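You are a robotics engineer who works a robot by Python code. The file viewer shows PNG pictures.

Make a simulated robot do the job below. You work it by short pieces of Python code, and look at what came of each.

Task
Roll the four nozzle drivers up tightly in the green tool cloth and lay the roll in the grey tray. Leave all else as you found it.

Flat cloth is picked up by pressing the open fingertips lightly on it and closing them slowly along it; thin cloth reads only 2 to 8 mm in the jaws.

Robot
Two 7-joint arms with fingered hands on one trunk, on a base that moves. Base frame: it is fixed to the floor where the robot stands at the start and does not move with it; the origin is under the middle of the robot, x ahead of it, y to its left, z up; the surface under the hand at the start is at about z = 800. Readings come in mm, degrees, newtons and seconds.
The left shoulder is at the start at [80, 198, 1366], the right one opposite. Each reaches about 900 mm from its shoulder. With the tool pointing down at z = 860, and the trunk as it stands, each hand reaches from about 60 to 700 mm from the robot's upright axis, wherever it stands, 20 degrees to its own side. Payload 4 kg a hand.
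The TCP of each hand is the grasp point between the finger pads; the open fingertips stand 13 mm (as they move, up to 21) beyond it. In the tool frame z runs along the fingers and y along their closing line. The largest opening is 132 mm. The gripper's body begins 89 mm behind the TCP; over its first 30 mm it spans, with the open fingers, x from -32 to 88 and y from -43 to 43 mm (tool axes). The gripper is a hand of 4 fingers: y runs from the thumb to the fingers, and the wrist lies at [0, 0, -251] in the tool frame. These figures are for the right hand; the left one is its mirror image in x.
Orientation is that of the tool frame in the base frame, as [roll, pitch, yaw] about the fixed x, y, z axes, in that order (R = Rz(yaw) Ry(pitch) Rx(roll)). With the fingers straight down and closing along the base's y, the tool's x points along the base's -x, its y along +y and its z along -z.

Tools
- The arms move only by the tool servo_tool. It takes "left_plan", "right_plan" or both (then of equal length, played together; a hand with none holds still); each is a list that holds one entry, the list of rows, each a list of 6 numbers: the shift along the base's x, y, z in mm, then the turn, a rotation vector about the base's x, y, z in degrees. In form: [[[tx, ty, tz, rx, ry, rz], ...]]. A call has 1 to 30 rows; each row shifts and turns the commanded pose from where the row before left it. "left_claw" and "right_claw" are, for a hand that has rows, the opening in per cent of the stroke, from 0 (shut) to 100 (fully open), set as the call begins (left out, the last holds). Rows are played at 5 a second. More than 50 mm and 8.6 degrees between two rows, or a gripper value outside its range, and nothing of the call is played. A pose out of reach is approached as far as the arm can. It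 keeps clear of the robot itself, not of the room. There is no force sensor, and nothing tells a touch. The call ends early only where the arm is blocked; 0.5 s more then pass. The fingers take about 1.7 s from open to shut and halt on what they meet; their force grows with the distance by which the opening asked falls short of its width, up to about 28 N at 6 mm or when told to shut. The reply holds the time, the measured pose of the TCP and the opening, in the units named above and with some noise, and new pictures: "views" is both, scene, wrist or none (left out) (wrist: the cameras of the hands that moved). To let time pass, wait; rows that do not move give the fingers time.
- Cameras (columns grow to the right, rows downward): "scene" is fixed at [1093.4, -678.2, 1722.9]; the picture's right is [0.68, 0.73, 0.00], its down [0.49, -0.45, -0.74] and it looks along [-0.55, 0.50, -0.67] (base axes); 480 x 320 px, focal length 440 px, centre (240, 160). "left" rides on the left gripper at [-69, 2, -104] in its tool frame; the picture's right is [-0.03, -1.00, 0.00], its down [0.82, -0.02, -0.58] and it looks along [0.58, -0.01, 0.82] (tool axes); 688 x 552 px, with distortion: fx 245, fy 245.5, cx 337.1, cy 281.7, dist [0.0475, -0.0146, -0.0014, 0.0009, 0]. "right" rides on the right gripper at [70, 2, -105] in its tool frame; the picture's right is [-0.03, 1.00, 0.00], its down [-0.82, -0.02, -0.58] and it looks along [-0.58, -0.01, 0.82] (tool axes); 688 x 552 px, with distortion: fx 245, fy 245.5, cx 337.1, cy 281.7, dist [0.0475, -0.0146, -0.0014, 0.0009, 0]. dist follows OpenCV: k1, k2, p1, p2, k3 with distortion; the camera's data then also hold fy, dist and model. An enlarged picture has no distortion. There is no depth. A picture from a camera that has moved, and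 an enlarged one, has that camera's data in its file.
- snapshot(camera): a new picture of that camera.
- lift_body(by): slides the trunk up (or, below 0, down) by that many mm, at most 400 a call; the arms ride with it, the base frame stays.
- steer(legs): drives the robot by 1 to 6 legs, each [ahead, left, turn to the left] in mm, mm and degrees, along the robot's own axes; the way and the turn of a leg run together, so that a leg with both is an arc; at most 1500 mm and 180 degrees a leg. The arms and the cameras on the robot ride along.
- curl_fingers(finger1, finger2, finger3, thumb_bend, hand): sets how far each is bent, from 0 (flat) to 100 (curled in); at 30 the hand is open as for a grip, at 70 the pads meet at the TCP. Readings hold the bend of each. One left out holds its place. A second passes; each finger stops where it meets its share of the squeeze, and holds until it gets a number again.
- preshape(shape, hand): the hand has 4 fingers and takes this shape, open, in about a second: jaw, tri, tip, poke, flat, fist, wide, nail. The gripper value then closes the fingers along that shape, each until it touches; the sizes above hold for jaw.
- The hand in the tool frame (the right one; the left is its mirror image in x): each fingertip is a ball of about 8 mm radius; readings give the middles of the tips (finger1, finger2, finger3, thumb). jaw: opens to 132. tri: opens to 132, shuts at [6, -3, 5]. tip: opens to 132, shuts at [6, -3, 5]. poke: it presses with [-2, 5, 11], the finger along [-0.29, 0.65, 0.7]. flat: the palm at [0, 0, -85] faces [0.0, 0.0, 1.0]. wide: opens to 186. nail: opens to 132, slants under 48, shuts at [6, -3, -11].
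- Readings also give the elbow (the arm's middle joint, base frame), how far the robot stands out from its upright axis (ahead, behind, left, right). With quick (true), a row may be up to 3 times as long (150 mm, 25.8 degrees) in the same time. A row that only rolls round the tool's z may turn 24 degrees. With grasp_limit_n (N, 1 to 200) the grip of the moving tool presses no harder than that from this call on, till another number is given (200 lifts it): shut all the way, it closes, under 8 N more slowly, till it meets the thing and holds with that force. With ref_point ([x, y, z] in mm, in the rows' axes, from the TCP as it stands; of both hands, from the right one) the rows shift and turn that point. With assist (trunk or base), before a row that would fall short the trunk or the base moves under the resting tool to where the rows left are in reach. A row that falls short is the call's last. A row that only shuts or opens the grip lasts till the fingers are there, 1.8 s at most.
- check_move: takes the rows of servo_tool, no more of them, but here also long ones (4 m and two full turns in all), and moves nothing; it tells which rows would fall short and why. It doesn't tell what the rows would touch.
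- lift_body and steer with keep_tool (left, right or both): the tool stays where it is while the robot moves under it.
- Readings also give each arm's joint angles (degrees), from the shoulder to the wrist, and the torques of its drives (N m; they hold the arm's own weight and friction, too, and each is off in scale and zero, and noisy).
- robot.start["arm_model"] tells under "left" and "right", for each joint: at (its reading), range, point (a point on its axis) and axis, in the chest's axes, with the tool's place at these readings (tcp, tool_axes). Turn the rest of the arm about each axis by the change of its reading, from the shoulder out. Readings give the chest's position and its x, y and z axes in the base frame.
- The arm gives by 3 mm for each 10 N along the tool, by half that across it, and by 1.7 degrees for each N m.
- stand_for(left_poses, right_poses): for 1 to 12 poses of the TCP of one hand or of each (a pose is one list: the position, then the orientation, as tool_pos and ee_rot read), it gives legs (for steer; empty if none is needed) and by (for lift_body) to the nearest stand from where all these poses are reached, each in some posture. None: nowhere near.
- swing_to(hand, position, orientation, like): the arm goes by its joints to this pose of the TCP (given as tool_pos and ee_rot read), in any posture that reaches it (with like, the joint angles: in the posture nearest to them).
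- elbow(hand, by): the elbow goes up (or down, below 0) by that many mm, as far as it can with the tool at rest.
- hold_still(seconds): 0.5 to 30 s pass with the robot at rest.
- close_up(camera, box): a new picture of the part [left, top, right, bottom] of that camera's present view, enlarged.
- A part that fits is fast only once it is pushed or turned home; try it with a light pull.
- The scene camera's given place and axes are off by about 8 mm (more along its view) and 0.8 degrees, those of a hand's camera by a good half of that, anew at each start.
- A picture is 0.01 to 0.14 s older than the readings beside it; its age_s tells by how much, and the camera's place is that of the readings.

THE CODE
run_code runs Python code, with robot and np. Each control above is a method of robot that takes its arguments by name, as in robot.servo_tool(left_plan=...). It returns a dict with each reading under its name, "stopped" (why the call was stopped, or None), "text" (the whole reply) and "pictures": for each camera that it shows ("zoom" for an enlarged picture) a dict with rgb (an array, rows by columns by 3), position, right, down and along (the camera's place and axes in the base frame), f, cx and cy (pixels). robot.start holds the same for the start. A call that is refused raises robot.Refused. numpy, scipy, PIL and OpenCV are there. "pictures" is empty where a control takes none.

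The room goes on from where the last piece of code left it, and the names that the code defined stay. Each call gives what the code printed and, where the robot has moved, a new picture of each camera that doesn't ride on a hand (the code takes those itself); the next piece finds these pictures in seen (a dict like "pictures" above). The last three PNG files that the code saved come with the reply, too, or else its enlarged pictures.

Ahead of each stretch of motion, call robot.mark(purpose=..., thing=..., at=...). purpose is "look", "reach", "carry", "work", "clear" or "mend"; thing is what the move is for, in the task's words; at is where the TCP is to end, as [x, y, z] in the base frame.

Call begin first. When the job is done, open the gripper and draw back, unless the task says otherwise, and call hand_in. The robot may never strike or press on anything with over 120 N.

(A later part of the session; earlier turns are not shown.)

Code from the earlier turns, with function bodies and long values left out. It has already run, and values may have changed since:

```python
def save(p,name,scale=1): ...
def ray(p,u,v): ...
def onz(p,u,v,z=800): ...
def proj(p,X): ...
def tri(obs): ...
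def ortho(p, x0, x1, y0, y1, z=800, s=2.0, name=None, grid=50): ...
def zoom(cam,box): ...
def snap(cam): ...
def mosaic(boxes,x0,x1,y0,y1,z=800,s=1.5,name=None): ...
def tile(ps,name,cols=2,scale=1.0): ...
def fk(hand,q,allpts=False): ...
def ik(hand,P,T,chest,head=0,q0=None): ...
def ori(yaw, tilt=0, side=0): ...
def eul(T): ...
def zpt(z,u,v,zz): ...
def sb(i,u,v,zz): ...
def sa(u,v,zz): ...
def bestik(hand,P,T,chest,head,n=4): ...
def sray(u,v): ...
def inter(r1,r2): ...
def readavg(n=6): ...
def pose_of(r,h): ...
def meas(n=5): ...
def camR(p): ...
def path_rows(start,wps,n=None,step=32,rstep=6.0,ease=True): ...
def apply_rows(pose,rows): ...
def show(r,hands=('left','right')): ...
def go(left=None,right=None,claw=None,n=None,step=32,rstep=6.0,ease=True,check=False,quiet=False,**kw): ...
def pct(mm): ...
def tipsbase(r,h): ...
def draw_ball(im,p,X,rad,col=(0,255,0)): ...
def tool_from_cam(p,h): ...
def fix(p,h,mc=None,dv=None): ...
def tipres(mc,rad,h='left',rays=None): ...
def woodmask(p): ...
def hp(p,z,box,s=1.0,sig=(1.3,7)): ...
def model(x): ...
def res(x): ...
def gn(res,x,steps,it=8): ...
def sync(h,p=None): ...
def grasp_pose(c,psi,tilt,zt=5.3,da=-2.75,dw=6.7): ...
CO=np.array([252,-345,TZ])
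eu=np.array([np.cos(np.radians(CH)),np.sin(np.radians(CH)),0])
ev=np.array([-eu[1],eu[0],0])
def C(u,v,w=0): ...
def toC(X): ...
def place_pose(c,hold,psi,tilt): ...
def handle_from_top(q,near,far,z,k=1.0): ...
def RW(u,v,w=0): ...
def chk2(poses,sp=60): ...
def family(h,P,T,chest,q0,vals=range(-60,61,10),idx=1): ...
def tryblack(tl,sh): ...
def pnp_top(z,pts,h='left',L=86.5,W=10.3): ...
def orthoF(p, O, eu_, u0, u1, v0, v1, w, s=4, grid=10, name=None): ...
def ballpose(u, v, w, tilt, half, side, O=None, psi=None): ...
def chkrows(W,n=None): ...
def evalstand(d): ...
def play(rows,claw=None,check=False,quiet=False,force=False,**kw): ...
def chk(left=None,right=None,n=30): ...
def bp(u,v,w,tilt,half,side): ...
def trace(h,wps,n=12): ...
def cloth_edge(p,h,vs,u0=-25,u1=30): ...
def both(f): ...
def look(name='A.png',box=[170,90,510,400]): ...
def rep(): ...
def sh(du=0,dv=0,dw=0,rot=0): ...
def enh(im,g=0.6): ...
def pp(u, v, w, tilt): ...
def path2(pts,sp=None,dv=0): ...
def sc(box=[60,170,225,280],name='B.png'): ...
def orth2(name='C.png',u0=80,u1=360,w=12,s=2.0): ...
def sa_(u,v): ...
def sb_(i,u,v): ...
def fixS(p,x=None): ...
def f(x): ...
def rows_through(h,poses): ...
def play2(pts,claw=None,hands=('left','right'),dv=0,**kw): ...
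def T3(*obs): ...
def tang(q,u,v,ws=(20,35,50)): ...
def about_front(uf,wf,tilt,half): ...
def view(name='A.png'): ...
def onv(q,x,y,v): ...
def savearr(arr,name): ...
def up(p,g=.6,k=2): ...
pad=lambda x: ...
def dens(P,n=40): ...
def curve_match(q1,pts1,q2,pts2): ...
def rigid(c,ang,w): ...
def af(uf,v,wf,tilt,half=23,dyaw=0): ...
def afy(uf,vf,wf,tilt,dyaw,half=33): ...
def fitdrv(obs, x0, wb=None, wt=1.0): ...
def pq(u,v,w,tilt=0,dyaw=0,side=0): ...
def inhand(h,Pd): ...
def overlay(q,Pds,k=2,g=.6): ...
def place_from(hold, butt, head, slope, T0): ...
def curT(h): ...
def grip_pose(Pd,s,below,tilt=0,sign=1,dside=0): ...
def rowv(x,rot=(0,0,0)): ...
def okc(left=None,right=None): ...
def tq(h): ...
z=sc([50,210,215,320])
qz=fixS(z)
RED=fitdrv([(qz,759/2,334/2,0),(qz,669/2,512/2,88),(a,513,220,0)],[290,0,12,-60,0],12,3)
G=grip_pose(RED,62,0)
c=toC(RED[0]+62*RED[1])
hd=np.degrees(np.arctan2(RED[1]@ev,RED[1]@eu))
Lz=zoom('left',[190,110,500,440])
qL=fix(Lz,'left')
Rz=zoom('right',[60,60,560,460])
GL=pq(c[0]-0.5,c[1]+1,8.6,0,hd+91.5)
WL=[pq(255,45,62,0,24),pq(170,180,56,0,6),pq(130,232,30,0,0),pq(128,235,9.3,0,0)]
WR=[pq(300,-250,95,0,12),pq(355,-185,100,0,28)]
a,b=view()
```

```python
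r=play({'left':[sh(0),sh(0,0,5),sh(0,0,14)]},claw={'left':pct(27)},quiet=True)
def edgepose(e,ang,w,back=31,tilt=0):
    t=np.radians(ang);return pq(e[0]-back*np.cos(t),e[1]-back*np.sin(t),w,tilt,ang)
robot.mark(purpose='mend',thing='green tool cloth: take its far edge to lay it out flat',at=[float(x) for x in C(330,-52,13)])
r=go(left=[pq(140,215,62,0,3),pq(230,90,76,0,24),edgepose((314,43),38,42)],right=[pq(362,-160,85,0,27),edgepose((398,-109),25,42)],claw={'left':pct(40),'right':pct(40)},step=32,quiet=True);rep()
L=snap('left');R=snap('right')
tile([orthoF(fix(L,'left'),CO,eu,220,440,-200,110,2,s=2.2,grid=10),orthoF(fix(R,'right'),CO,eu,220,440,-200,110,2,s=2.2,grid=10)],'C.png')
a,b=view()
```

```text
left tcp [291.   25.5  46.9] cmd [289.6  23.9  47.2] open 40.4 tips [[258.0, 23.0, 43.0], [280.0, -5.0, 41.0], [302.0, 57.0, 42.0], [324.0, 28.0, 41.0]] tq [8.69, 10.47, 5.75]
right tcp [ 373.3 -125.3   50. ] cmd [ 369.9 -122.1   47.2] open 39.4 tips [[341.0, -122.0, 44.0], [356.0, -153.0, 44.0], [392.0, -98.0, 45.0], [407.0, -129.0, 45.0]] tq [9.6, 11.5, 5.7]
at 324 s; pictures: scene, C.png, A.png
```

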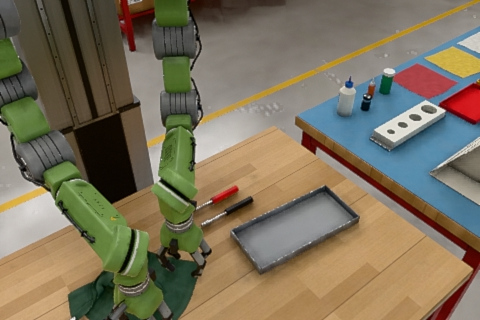

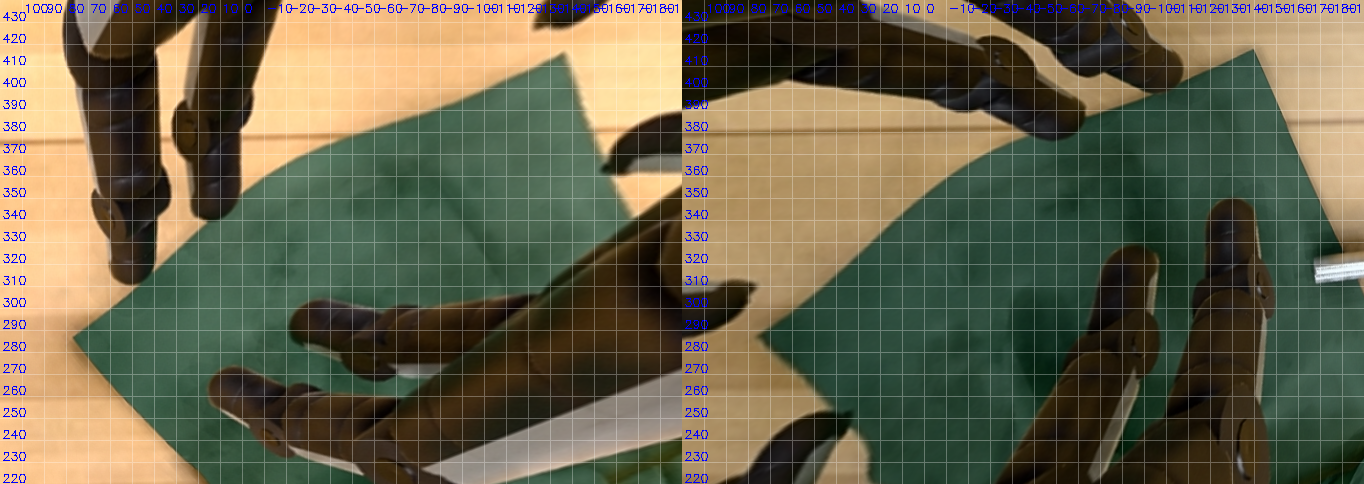

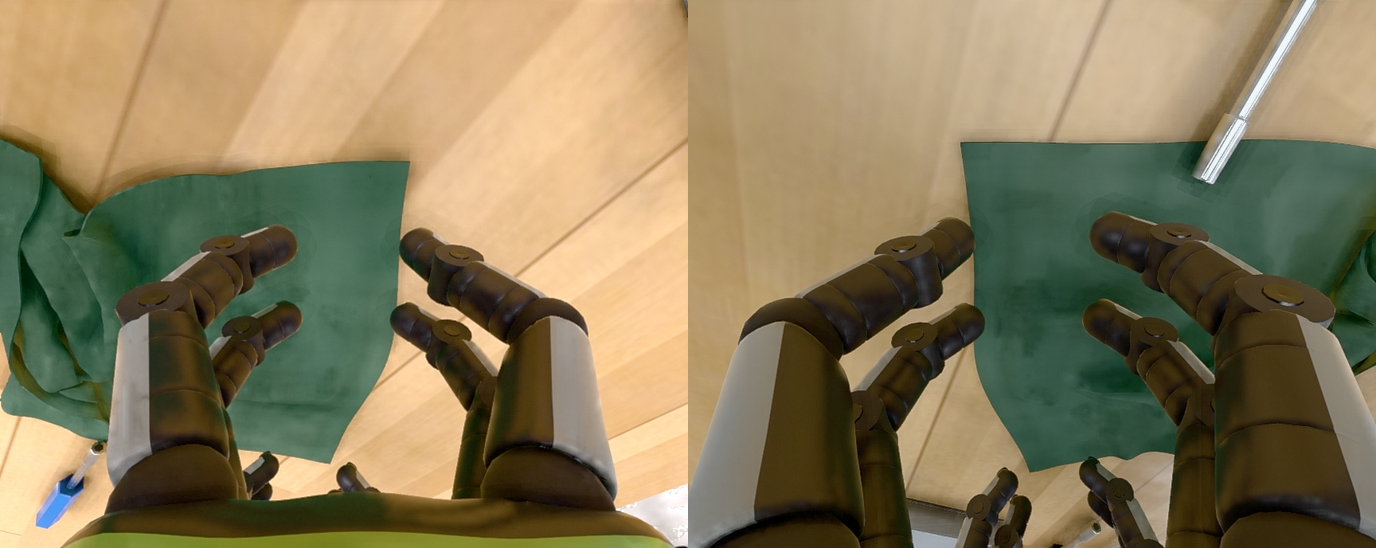

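```python
HS=86;VC=-30
def two(u,w,t,hs=None,vc=None,dy=0):
    hs=HS if hs is None else hs;vc=VC if vc is None else vc
    a_=np.radians(dy);n=np.array([-np.sin(a_),np.cos(a_)])
    return pq(u+hs*n[0],vc+hs*n[1],w,t,dy),pq(u-hs*n[0],vc-hs*n[1],w,t,dy)
def okp(pl): return okc([p[0] for p in pl],[p[1] for p in pl])
for u,t in [(300,-30),(240,-20),(200,0),(200,-20),(160,0),(160,15),(120,0),(120,20),(90,20)]:
    print(u,t,okp([two(300,150,0,dy=15),two(u,335,t)]))
```

```text
300 -30 ok
240 -20 ok
200 0 left hand would fall short: row 11, 12, 13, 14 (row 11: joint 3, 6 at its end (1 is at the shoulder); short by 16.0 mm and 1.0 deg
200 -20 ok
160 0 left hand would fall short: row 11, 12, 13, 14, 15 (row 11: joint 3, 6 at its end (1 is at the shoulder); short by 5.0 mm and 0.0 
160 15 left hand would fall short: row 10, 11, 12, 13, 14, 15 (row 10: joint 3, 6 at its end (1 is at the shoulder); short by 8.0 mm and 
120 0 left hand would fall short: row 12, 13, 14, 15, 16 (row 12: joint 3, 6 at its end (1 is at the shoulder); short by 20.0 mm and 1.0
120 20 left hand would fall short: row 10, 11, 12, 13, 14, 15, 16 (row 10: joint 3, 6 at its end (1 is at the shoulder); short by 6.0 mm 
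90 20 left hand would fall short: row 11, 12, 13, 14, 15, 16, 17 (row 11: joint 3, 6 at its end (1 is at the shoulder); short by 24.0 mm
at 324 s; pictures: scene
```

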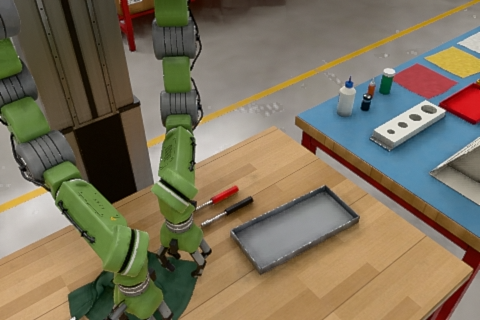

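```python
for u,t in [(160,-22),(130,-25),(130,-35)]:
    print(u,t,okp([two(300,150,-8,dy=15),two(u+40,300,t),two(u,335,t)]))
print(okp([two(400,120,-10),two(480,10,-10)]))
r=go(left=[edgepose((314,43),38,7.0,37)],right=[edgepose((398,-109),25,6.6,37)],n=4,quiet=True);rep()
r=play({'left':[sh(0)]*3,'right':[sh(0)]*3},claw={'left':0,'right':0},quiet=True,grasp_limit_n=14);rep()
r=play({h:[sh(0,0,4),sh(-1,0,9),sh(-3,0,14),sh(-5,0,16)] for h in ('left','right')},quiet=True);rep()
a,b=view()
```

```text
160 -22 ok
130 -25 left hand would fall short: row 16 (row 16: joint 2, 6 at its end (1 is at the shoulder); short by 9.0 mm and 0.0 degrees; no clea
130 -35 right hand would fall short: row 13, 14, 15, 16 (row 13: joint 2, 4 at its end (1 is at the shoulder); short by 10.0 mm and 1.0 de
ok
left tcp [287.4  19.6  13.9] cmd [284.8  20.2  12.2] open 40.5 tips [[255.0, 17.0, 10.0], [276.0, -11.0, 8.0], [299.0, 51.0, 9.0], [321.0, 23.0, 9.0]] tq [7.83, 7.66, 3.83]
right tcp [ 366.7 -125.6   15.4] cmd [ 364.5 -124.6   11.8] open 39.5 tips [[334.0, -122.0, 10.0], [349.0, -154.0, 10.0], [385.0, -98.0, 10.0], [398.0, -130.0, 10.0]] tq [8.73, 10.13, 4.57]
left tcp [289.5  20.3  14.2] cmd [284.8  20.2  12.2] open 18.7 tips [[264.0, 22.0, 9.0], [286.0, -5.0, 9.0], [290.0, 44.0, 9.0], [315.0, 17.0, 9.0]] tq [7.44, 7.9, 3.99]
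right tcp [ 367.1 -125.4   15.1] cmd [ 364.5 -124.6   11.8] open 16.6 tips [[347.0, -116.0, 11.0], [362.0, -148.0, 10.0], [376.0, -102.0, 10.0], [389.0, -135.0, 10.0]] tq [7.35, 9.74, 4.75]
left tcp [277.9  21.1  54.6] cmd [275.8  20.2  55.2] open 0.0 tips [[259.0, 29.0, 48.0], [270.0, 38.0, 49.0], [283.0, 2.0, 47.0], [295.0, 12.0, 47.0]] tq [9.12, 9.65, 5.18]
right tcp [ 359.9 -125.3   54.4] cmd [ 355.5 -124.6   54.8] open 0.0 tips [[347.0, -112.0, 47.0], [361.0, -145.0, 49.0], [361.0, -105.0, 48.0], [375.0, -138.0, 49.0]] tq [9.59, 11.36, 5.04]
at 329 s; pictures: scene, A.png
```

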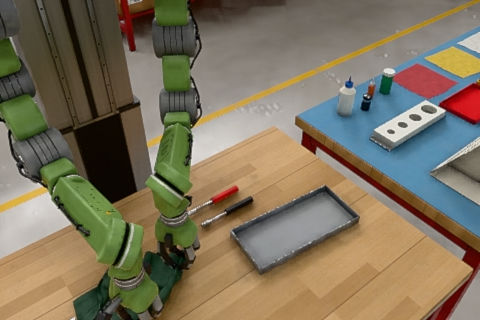

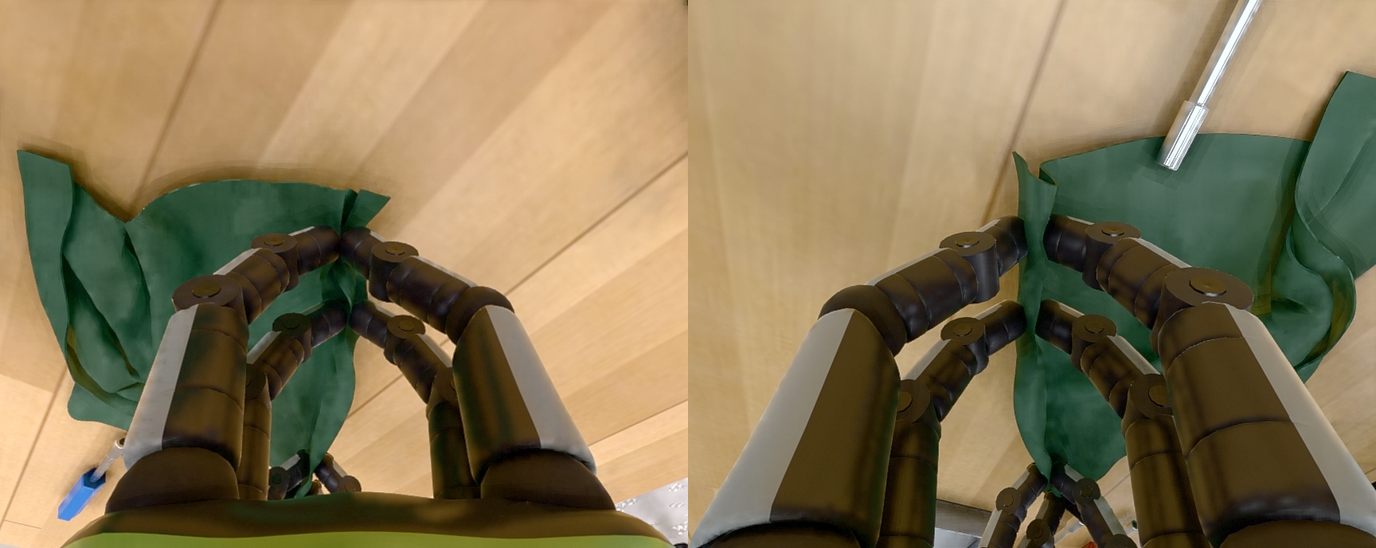

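```python
HS=84;VC=-25
pl=[two(306,72,-2,vc=-18,dy=26),two(262,170,-9,vc=-14,dy=14),two(208,290,-18,vc=-22,dy=4),two(168,338,-22)]
robot.mark(purpose='mend',thing='green tool cloth: let it hang to shake out its folds',at=[float(x) for x in C(168,-25,343)])
r=go(left=[p[0] for p in pl],right=[p[1] for p in pl],step=28,quiet=True);rep()
z=sc([40,90,280,320]);a,b=view()
```

```text
left tcp [166.9  57.2 341.8] cmd [166.1  59.  342.8] open 0.0 tips [[163.0, 40.0, 334.0], [160.0, 75.0, 332.0], [173.0, 75.0, 338.0], [176.0, 39.0, 339.0]] tq [1.36, 10.07, 4.84]
right tcp [ 168.4 -112.3  345.7] cmd [ 166.1 -109.   342.8] open 0.0 tips [[163.0, -130.0, 338.0], [166.0, -94.0, 338.0], [178.0, -131.0, 343.0], [180.0, -95.0, 343.0]] tq [-2.54, 7.21, 4.25]
at 335 s; pictures: scene, B.png, A.png
```

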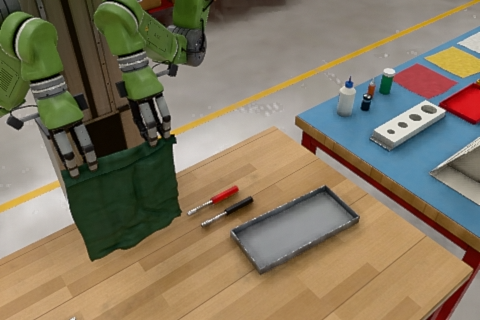

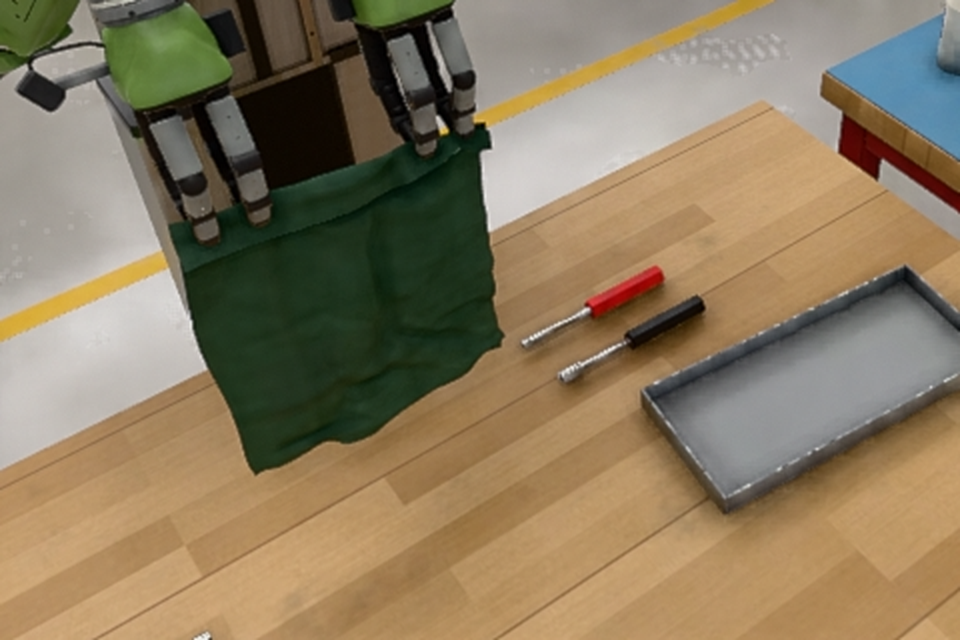

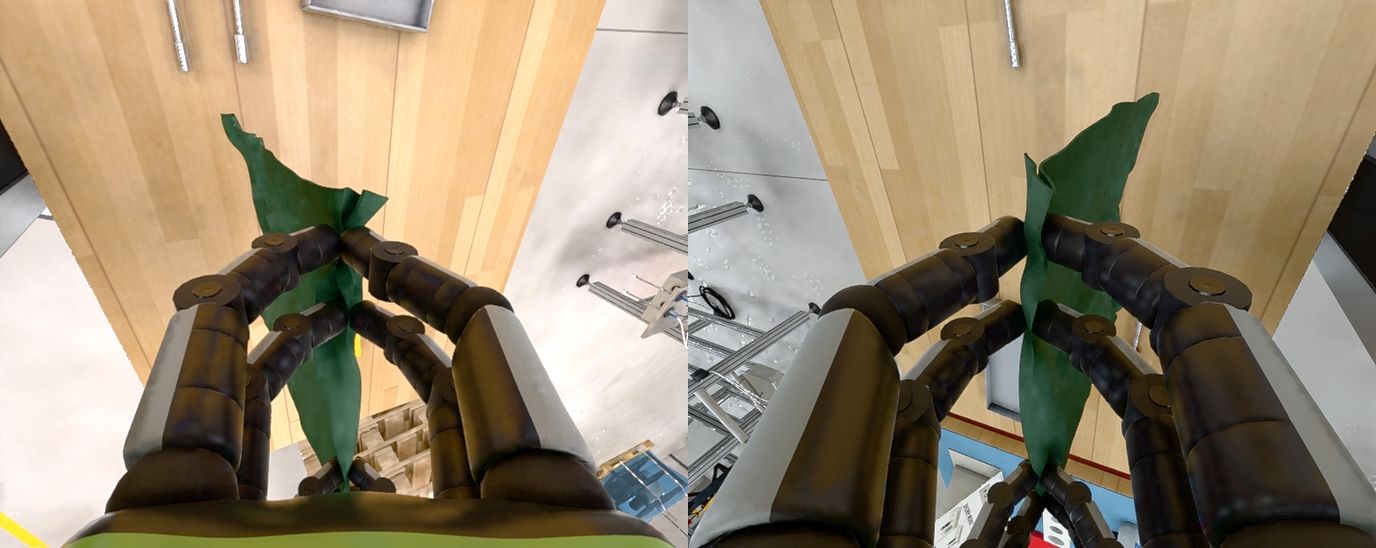

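```python
qz=fixS(z)
print('bottom L',T3((qz,500/2,345/2),(a,222,114)),'R',T3((qz,256/2,473/2),(b,1158-688,93)))
pl=[two(170,305,-22),two(190,272,-22),two(240,215,-20),two(320,140,-16),two(400,72,-12),two(455,30,-8),two(482,12,-6)]
print(okp(pl))
```

```text
bottom L (array([152.1,  93. ,  54. ]), np.float64(1.9)) R (array([ 155.5, -155.1,   57.2]), np.float64(1.8))
ok
at 335 s; pictures: scene
```

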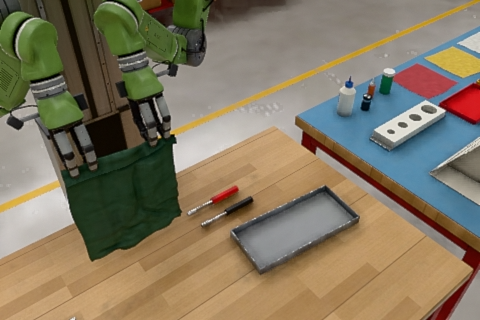

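```python
pl=[two(166,290,-22),two(184,258,-22),two(238,202,-20),two(318,128,-16),two(398,62,-12),two(448,26,-8),two(472,12,-6)]
robot.mark(purpose='mend',thing='green tool cloth: lay it out flat',at=[float(x) for x in C(472,-25,17)])
r=go(left=[p[0] for p in pl],right=[p[1] for p in pl],step=26,quiet=True);rep()
z=sc([70,190,265,320]);a,b=view()
L=snap('left');R=snap('right')
tile([orthoF(fix(L,'left'),CO,eu,130,540,-200,150,2,s=1.3,grid=20),orthoF(fix(R,'right'),CO,eu,130,540,-200,150,2,s=1.3,grid=20),orthoF(fixS(z),CO,eu,130,540,-200,150,2,s=1.3,grid=20)],'C.png')
```

```text
left tcp [473.6  58.7  16.9] cmd [471.5  59.   17.2] open 0.0 tips [[464.0, 77.0, 9.0], [468.0, 42.0, 10.0], [482.0, 41.0, 12.0], [478.0, 76.0, 11.0]] tq [15.23, 10.48, 4.6]
right tcp [ 475.7 -108.9   19.9] cmd [ 471.5 -109.    17.2] open 0.0 tips [[469.0, -127.0, 14.0], [471.0, -91.0, 13.0], [485.0, -127.0, 15.0], [486.0, -91.0, 14.0]] tq [15.14, 10.99, 5.11]
at 341 s; pictures: scene, B.png, A.png, C.png
```

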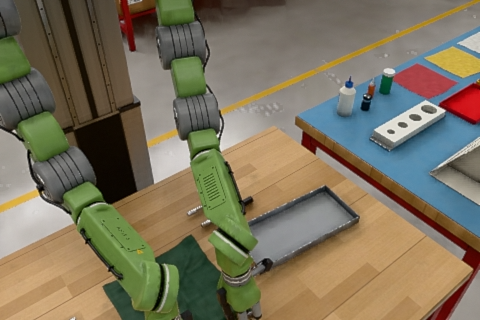

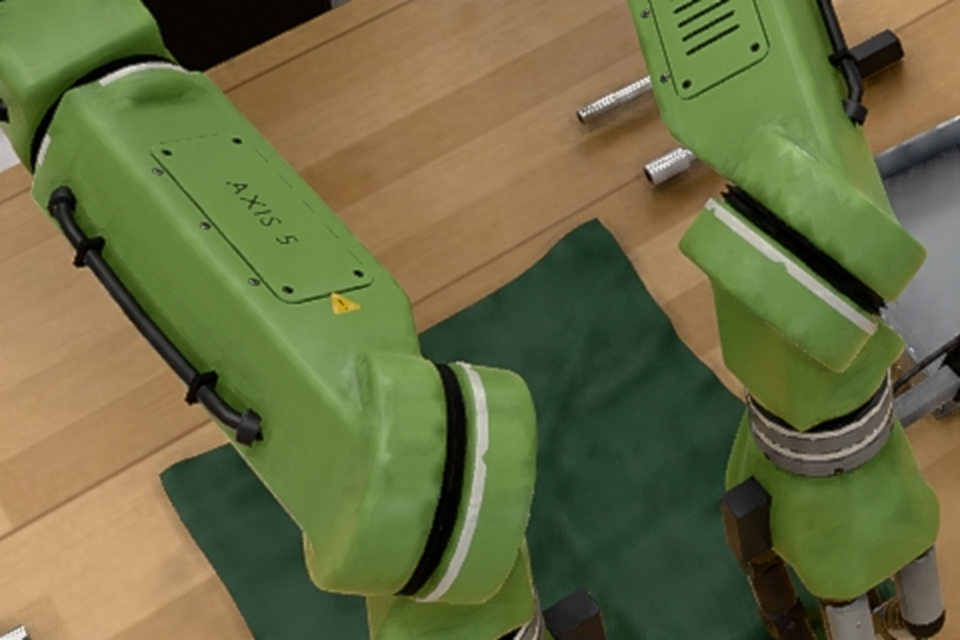

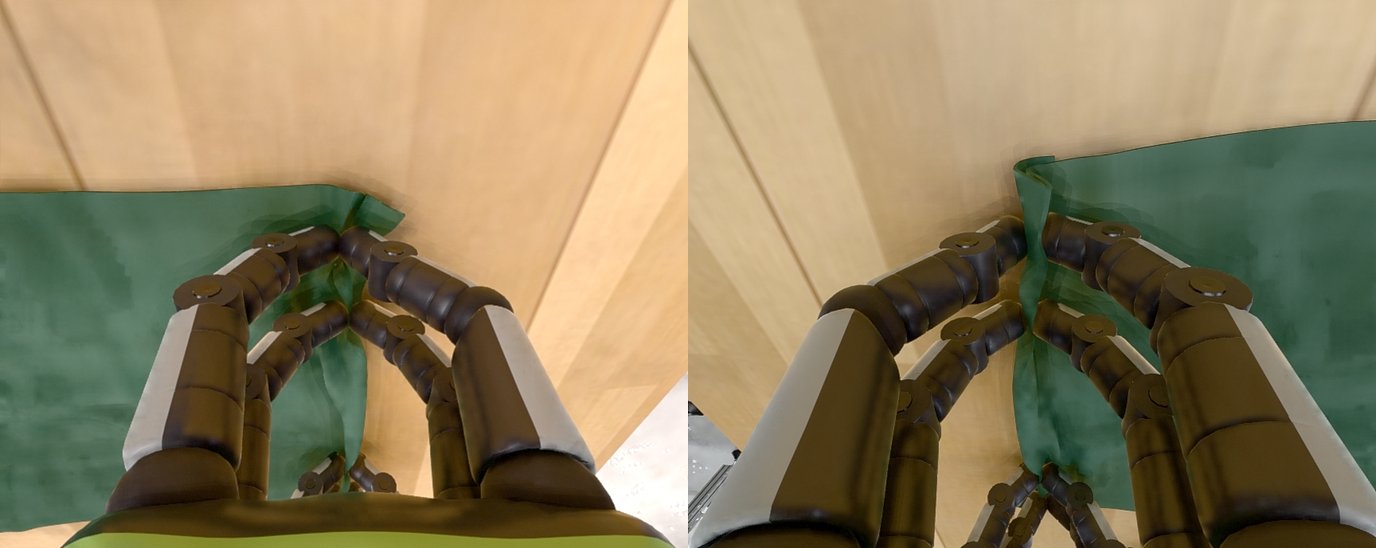

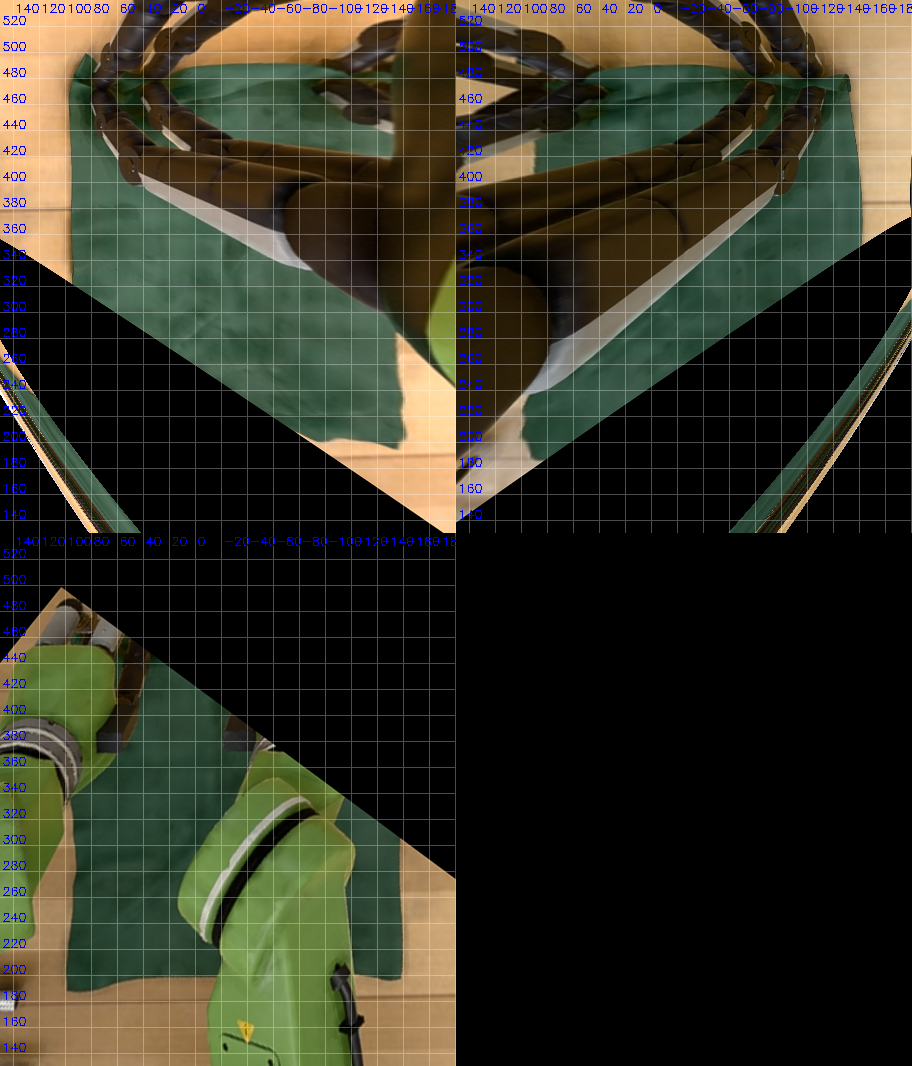

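```python
pl=[two(483,11,-4),two(494,12,-2),two(498,22,0),two(496,42,0),two(485,62,0)]
r=play({'left':rows_through('left',[p[0] for p in pl]),'right':rows_through('right',[p[1] for p in pl])},claw={'left':pct(36),'right':pct(36)},quiet=True);rep()
a,b=view()
L=snap('left');R=snap('right')
tile([orthoF(fix(L,'left'),CO,eu,300,570,-200,130,2,s=2,grid=20),orthoF(fix(R,'right'),CO,eu,300,570,-200,130,2,s=2,grid=20)],'C.png')
```

```text
left hand would fall short: row 3 (row 3: the arm is stretched; short by 11.0 mm and 2.0 degrees; another posture of the arm reaches the last pose; with assist the robot looks for a place from which the rows are in reach)
left fingertips at the last pose, as now bent (base frame): [[733.0, -318.0, 860.0], [733.0, -355.0, 861.0], [748.0, -356.0, 861.0], [747.0, -320.0, 861.0]]
right fingertips at the last pose, as now bent (base frame): [[717.0, -522.0, 863.0], [722.0, -487.0, 863.0], [737.0, -488.0, 862.0], [732.0, -524.0, 863.0]]
Traceback (most recent call last):
  File "code172", line 2, in <module>
    r=play({'left':rows_through('left',[p[0] for p in pl]),'right':rows_through('right',[p[1] for p in pl])},claw={'left':pct(36),'right':pct(36)},quiet=True);rep()
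  File "code61", line 9, in play
    print(t);raise RuntimeError('check failed, nothing moved')
             ^^^^^^^^^^^^^^^^^^^^^^^^^^^^^^^^^^^^^^^^^^^^^^^^^
RuntimeError: check failed, nothing moved
at 341 s; pictures: scene
```

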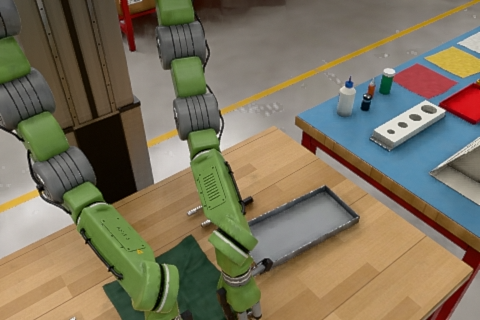

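```python
pl=[two(483,12,-7),two(494,14,-8),two(497,24,-9),two(492,44,-9),two(475,64,-8)]
r=play({'left':rows_through('left',[p[0] for p in pl]),'right':rows_through('right',[p[1] for p in pl])},claw={'left':pct(36),'right':pct(36)},quiet=True);rep()
a,b=view()
L=snap('left');R=snap('right')
tile([orthoF(fix(L,'left'),CO,eu,300,570,-200,130,2,s=2,grid=20),orthoF(fix(R,'right'),CO,eu,300,570,-200,130,2,s=2,grid=20)],'C.png')
```

```text
left tcp [476.3  56.5  67.6] cmd [474.3  59.   69.1] open 36.7 tips [[451.0, 38.0, 59.0], [451.0, 75.0, 59.0], [502.0, 39.0, 67.0], [503.0, 74.0, 66.0]] tq [14.97, 12.36, 6.12]
right tcp [ 475.5 -109.8   70.1] cmd [ 474.3 -109.    69.1] open 35.9 tips [[450.0, -128.0, 61.0], [451.0, -92.0, 61.0], [502.0, -128.0, 69.0], [504.0, -92.0, 69.0]] tq [13.6, 11.39, 6.0]
at 343 s; pictures: scene, A.png, C.png
```

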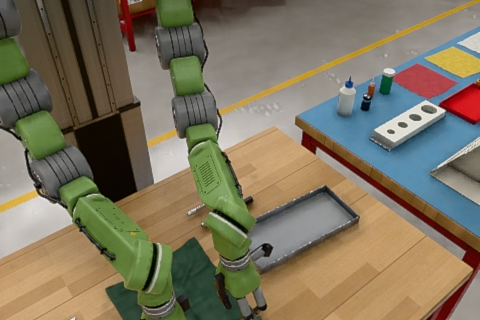

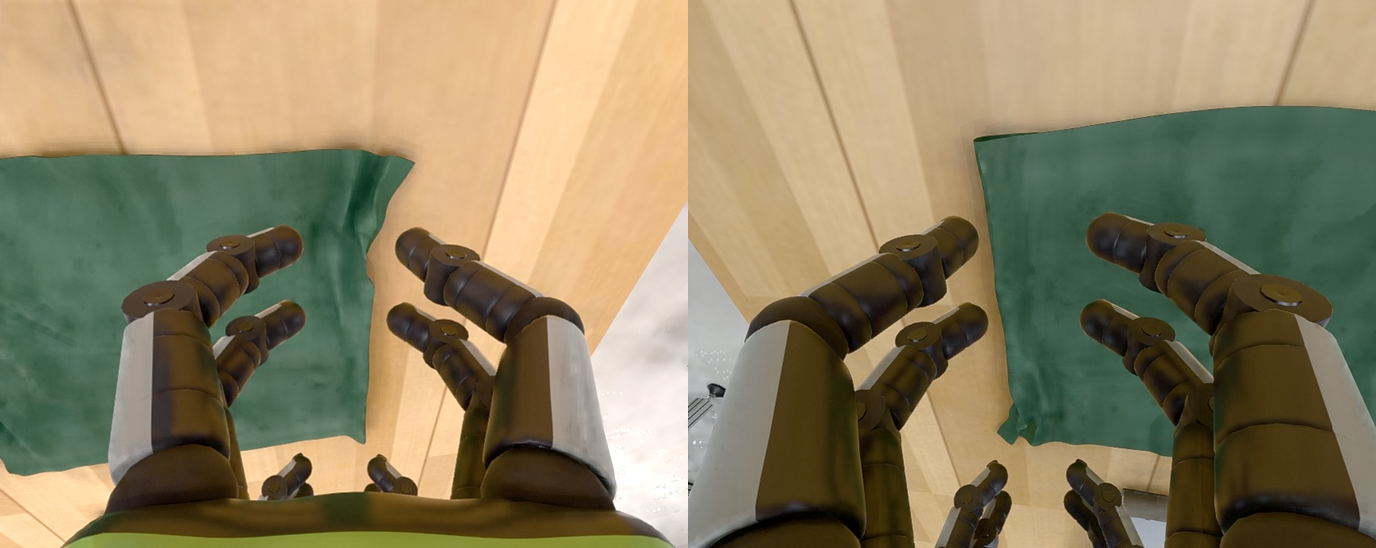

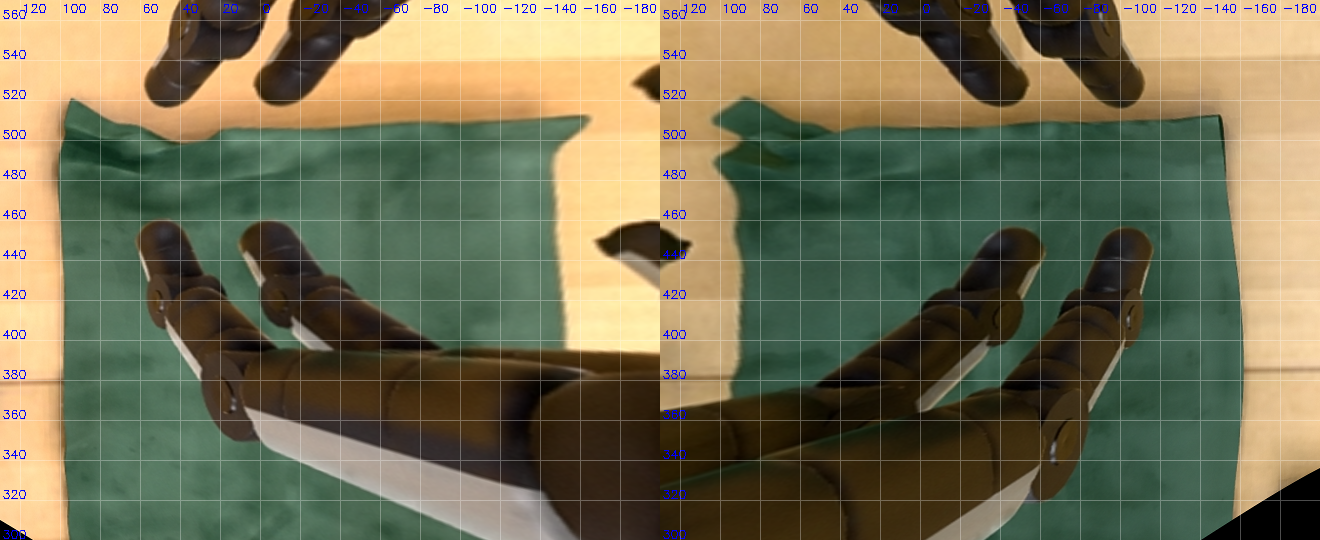

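```python
VC=-31;HS=80
robot.mark(purpose='mend',thing='green tool cloth: draw it nearer and roll out the far hem',at=[float(x) for x in C(160,-31,12)])
pl=[two(360,66,-3),two(268,40,0),two(256,16,0)]
r=go(left=[p[0] for p in pl],right=[p[1] for p in pl],step=34,quiet=True);rep()
L=snap('left');R=snap('right');z=zoom('scene',[70,190,265,320])
tile([orthoF(fix(L,'left'),CO,eu,130,540,-200,150,2,s=1.3,grid=20),orthoF(fix(R,'right'),CO,eu,130,540,-200,150,2,s=1.3,grid=20)],'C.png')
```

```text
left tcp [257.9  45.9  21.4] cmd [256.   49.   21.2] open 36.7 tips [[232.0, 28.0, 16.0], [232.0, 65.0, 16.0], [284.0, 28.0, 17.0], [284.0, 63.0, 16.0]] tq [6.56, 9.91, 6.04]
right tcp [ 257.  -110.1   22.5] cmd [ 256.  -111.    21.2] open 35.9 tips [[231.0, -129.0, 17.0], [232.0, -93.0, 17.0], [283.0, -128.0, 18.0], [285.0, -92.0, 18.0]] tq [4.01, 8.33, 5.78]
at 346 s; pictures: scene, C.png
```

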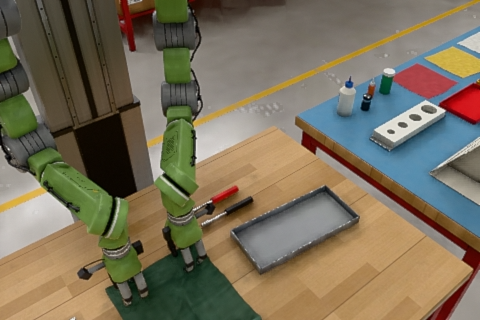

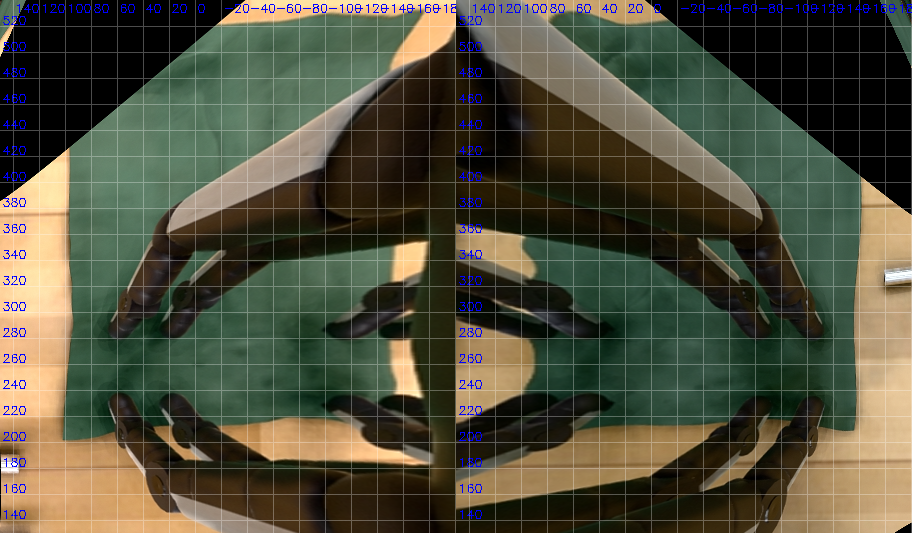

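```python
pl=[two(256,7.2,0)]
r=go(left=[p[0] for p in pl],right=[p[1] for p in pl],n=2,quiet=True)
pl=[two(156,7.2,0,hs=82)]
r=go(left=[p[0] for p in pl],right=[p[1] for p in pl],step=18,quiet=True)
pl=[two(156,26,0,hs=82),two(165,70,0,hs=100)]
r=go(left=[p[0] for p in pl],right=[p[1] for p in pl],n=3,claw={'left':pct(28),'right':pct(28)} if False else None,quiet=True);rep()
L=snap('left');R=snap('right');z=sc([60,170,285,320])
tile([orthoF(fix(L,'left'),CO,eu,80,480,-200,150,2,s=1.3,grid=20),orthoF(fix(R,'right'),CO,eu,80,480,-200,150,2,s=1.3,grid=20),orthoF(fixS(z),CO,eu,80,480,-200,150,2,s=1.3,grid=20)],'C.png')
```

```text
left tcp [165.   70.2  75.3] cmd [165.   69.   75.2] open 36.4 tips [[139.0, 52.0, 70.0], [138.0, 89.0, 71.0], [191.0, 52.0, 71.0], [191.0, 88.0, 70.0]] tq [2.29, 8.96, 5.61]
right tcp [ 168.2 -131.6   73.7] cmd [ 165.  -131.    75.2] open 35.8 tips [[142.0, -150.0, 68.0], [142.0, -113.0, 68.0], [194.0, -150.0, 69.0], [194.0, -113.0, 69.0]] tq [-0.13, 6.64, 5.51]
at 351 s; pictures: scene, B.png, C.png
```

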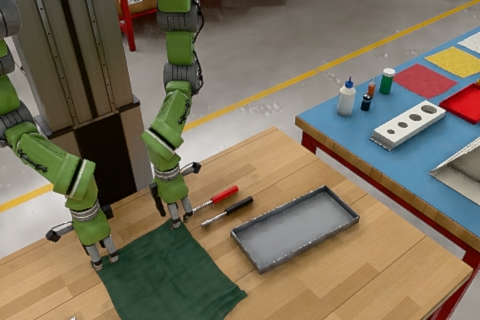

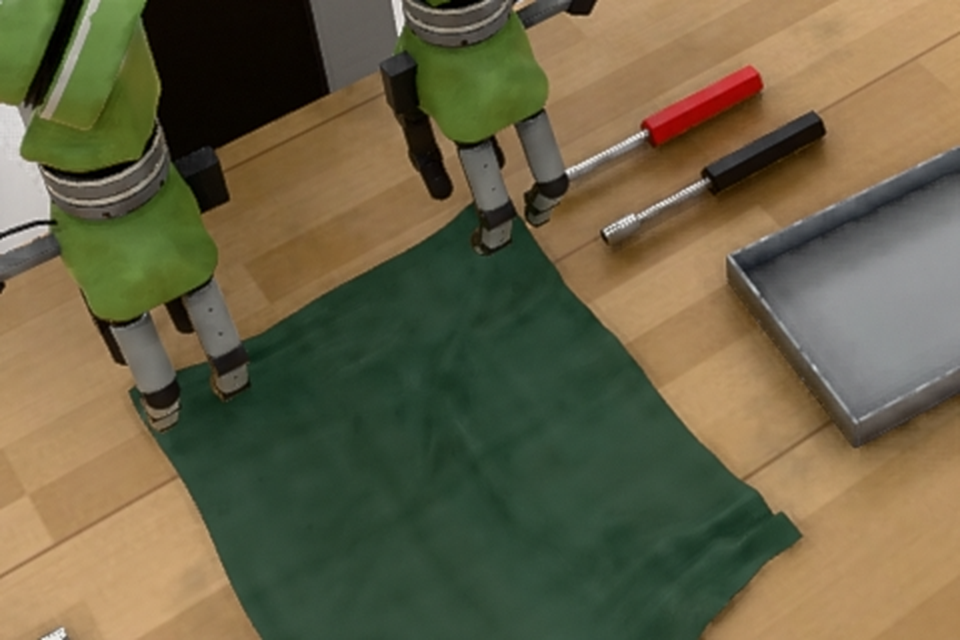

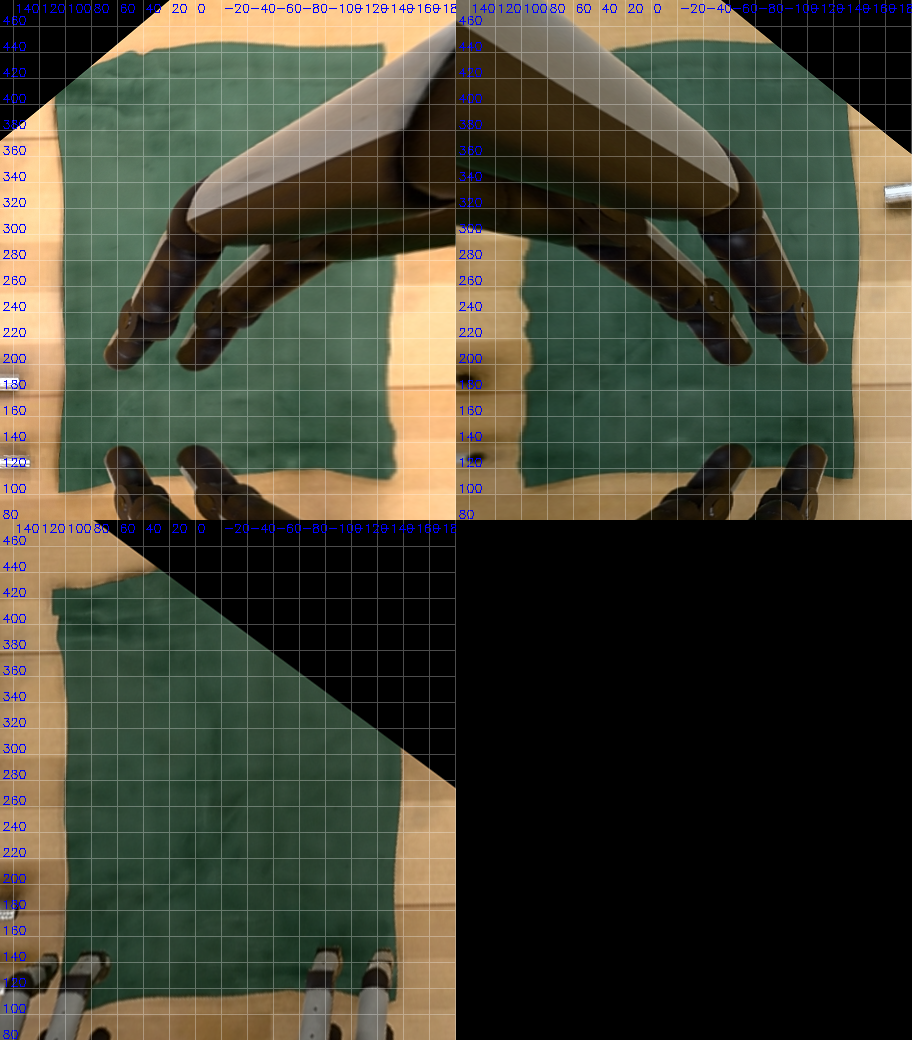

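```python
qz=fixS(z)
BLK=fitdrv([(qz,820/2,123/2,0),(qz,709/2,181/2,88),(qz,606/2,236/2,172)],[183,304,9.5,-90,-1],9.5,3)
RED=fitdrv([(qz,757/2,78/2,0),(qz,649/2,132/2,88),(qz,570/2,174/2,152)],[125,297,9.5,-90,-1],9.5,3)
robot.mark(purpose='reach',thing='black nozzle driver',at=[float(x) for x in C(184,244,14)])
r=go(left=[pq(178,170,72),pq(183,243,44)],right=[pq(250,-215,74),pq(326,-288,46)],claw={'left':pct(28),'right':pct(28)},step=30,quiet=True);rep()
Lz=zoom('left',[190,90,500,440]);qL=fix(Lz,'left');Rz=zoom('right',[190,90,500,440]);qR=fix(Rz,'right')
savearr(np.hstack([enh(Lz['rgb'],.7),enh(Rz['rgb'],.7)]),'A.png')
tile([orthoF(qL,CO,eu,100,230,120,330,9.5,s=3.2,grid=10),orthoF(qR,CO,eu,230,360,-380,-170,9.5,s=3.2,grid=10)],'C.png')
```

```text
butt [188.4 305.    9.5] head,slope [-89.9   1.4] shoulder [188.6 217.   11.6] tip [188.8 133.   13.6] res 2.1
butt [128.1 296.9   9.5] head,slope [-90.3   0.3] shoulder [127.7 208.9  10. ] tip [127.2 124.9  10.4] res 0.7
left tcp [184.  243.3  49.4] cmd [183.  243.   49.2] open 26.9 tips [[163.0, 225.0, 45.0], [162.0, 262.0, 44.0], [206.0, 226.0, 44.0], [205.0, 262.0, 44.0]] tq [0.55, 7.87, 6.06]
right tcp [ 330.1 -289.    52.4] cmd [ 326.  -288.    51.2] open 28.2 tips [[308.0, -307.0, 47.0], [308.0, -271.0, 48.0], [352.0, -307.0, 48.0], [352.0, -271.0, 47.0]] tq [8.52, 10.42, 5.42]
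at 354 s; pictures: scene, A.png, C.png
```

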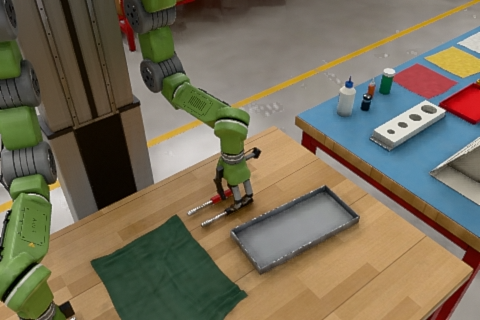

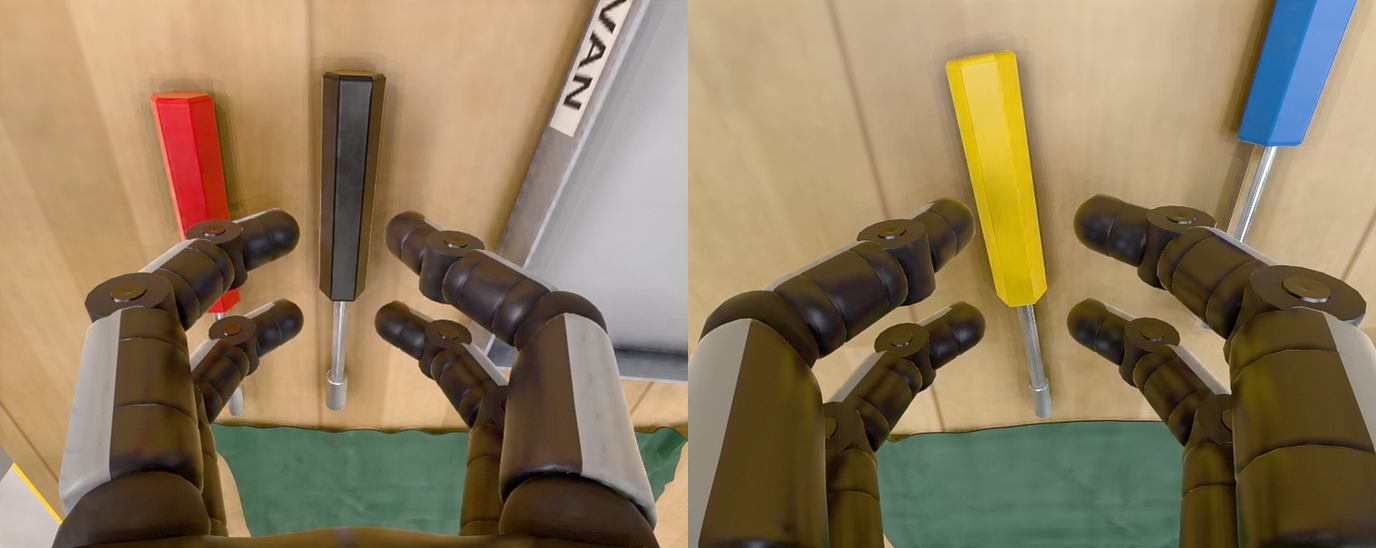

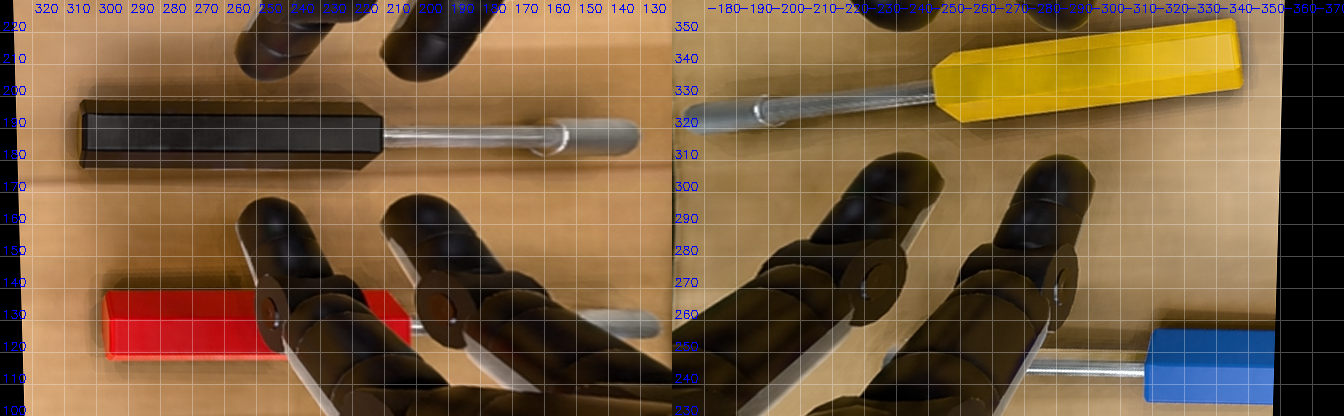

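```python
BLK=(C(188.5,305,9.4),-ev*np.cos(0.005)-eu*0.005)
r=go(left=[pq(187,245,22),pq(187.3,245,8.3)],n=4,quiet=True);rep()
r=play({'left':[sh(0)]*3},claw={'left':pct(12)},quiet=True,grasp_limit_n=15);rep()
HB=inhand('left',BLK)
robot.mark(purpose='carry',thing='black nozzle driver',at=[float(x) for x in C(230,6,17)])
r=go(left=[pq(188,240,30),pq(205,150,44,0,-1),pq(226,20,34,0,-3)],step=32,quiet=True);rep()
a,b=view();z=sc([80,200,260,320])
```

```text
left tcp [189.  244.   14.8] cmd [187.3 245.   13.5] open 26.7 tips [[166.0, 227.0, 10.0], [167.0, 263.0, 10.0], [211.0, 227.0, 10.0], [210.0, 263.0, 9.0]] tq [0.97, 6.27, 4.18]
right tcp [ 330.  -287.4   53.1] cmd [ 326.  -288.    51.2] open 28.2 tips [[308.0, -305.0, 48.0], [308.0, -270.0, 49.0], [352.0, -306.0, 49.0], [352.0, -269.0, 48.0]] tq [9.25, 10.18, 5.21]
left tcp [189.9 243.5  13.6] cmd [187.3 245.   13.5] open 18.8 tips [[174.0, 225.0, 10.0], [173.0, 261.0, 9.0], [206.0, 225.0, 10.0], [205.0, 262.0, 9.0]] tq [0.9, 6.6, 4.16]
right tcp [ 330.2 -287.6   52.9] cmd [ 326.  -288.    51.2] open 28.2 tips [[308.0, -305.0, 47.0], [308.0, -270.0, 49.0], [352.0, -306.0, 48.0], [353.0, -269.0, 47.0]] tq [8.76, 10.37, 5.27]
left tcp [226.5  19.9  39.1] cmd [226.   20.   39.2] open 18.5 tips [[210.0, 3.0, 36.0], [211.0, 39.0, 35.0], [242.0, 1.0, 35.0], [243.0, 38.0, 34.0]] tq [6.38, 10.04, 6.03]
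right tcp [ 330.1 -287.9   52.8] cmd [ 326.  -288.    51.2] open 28.2 tips [[308.0, -306.0, 47.0], [308.0, -270.0, 48.0], [352.0, -306.0, 48.0], [352.0, -270.0, 47.0]] tq [8.6, 10.32, 5.29]
at 358 s; pictures: scene, A.png, B.png
```

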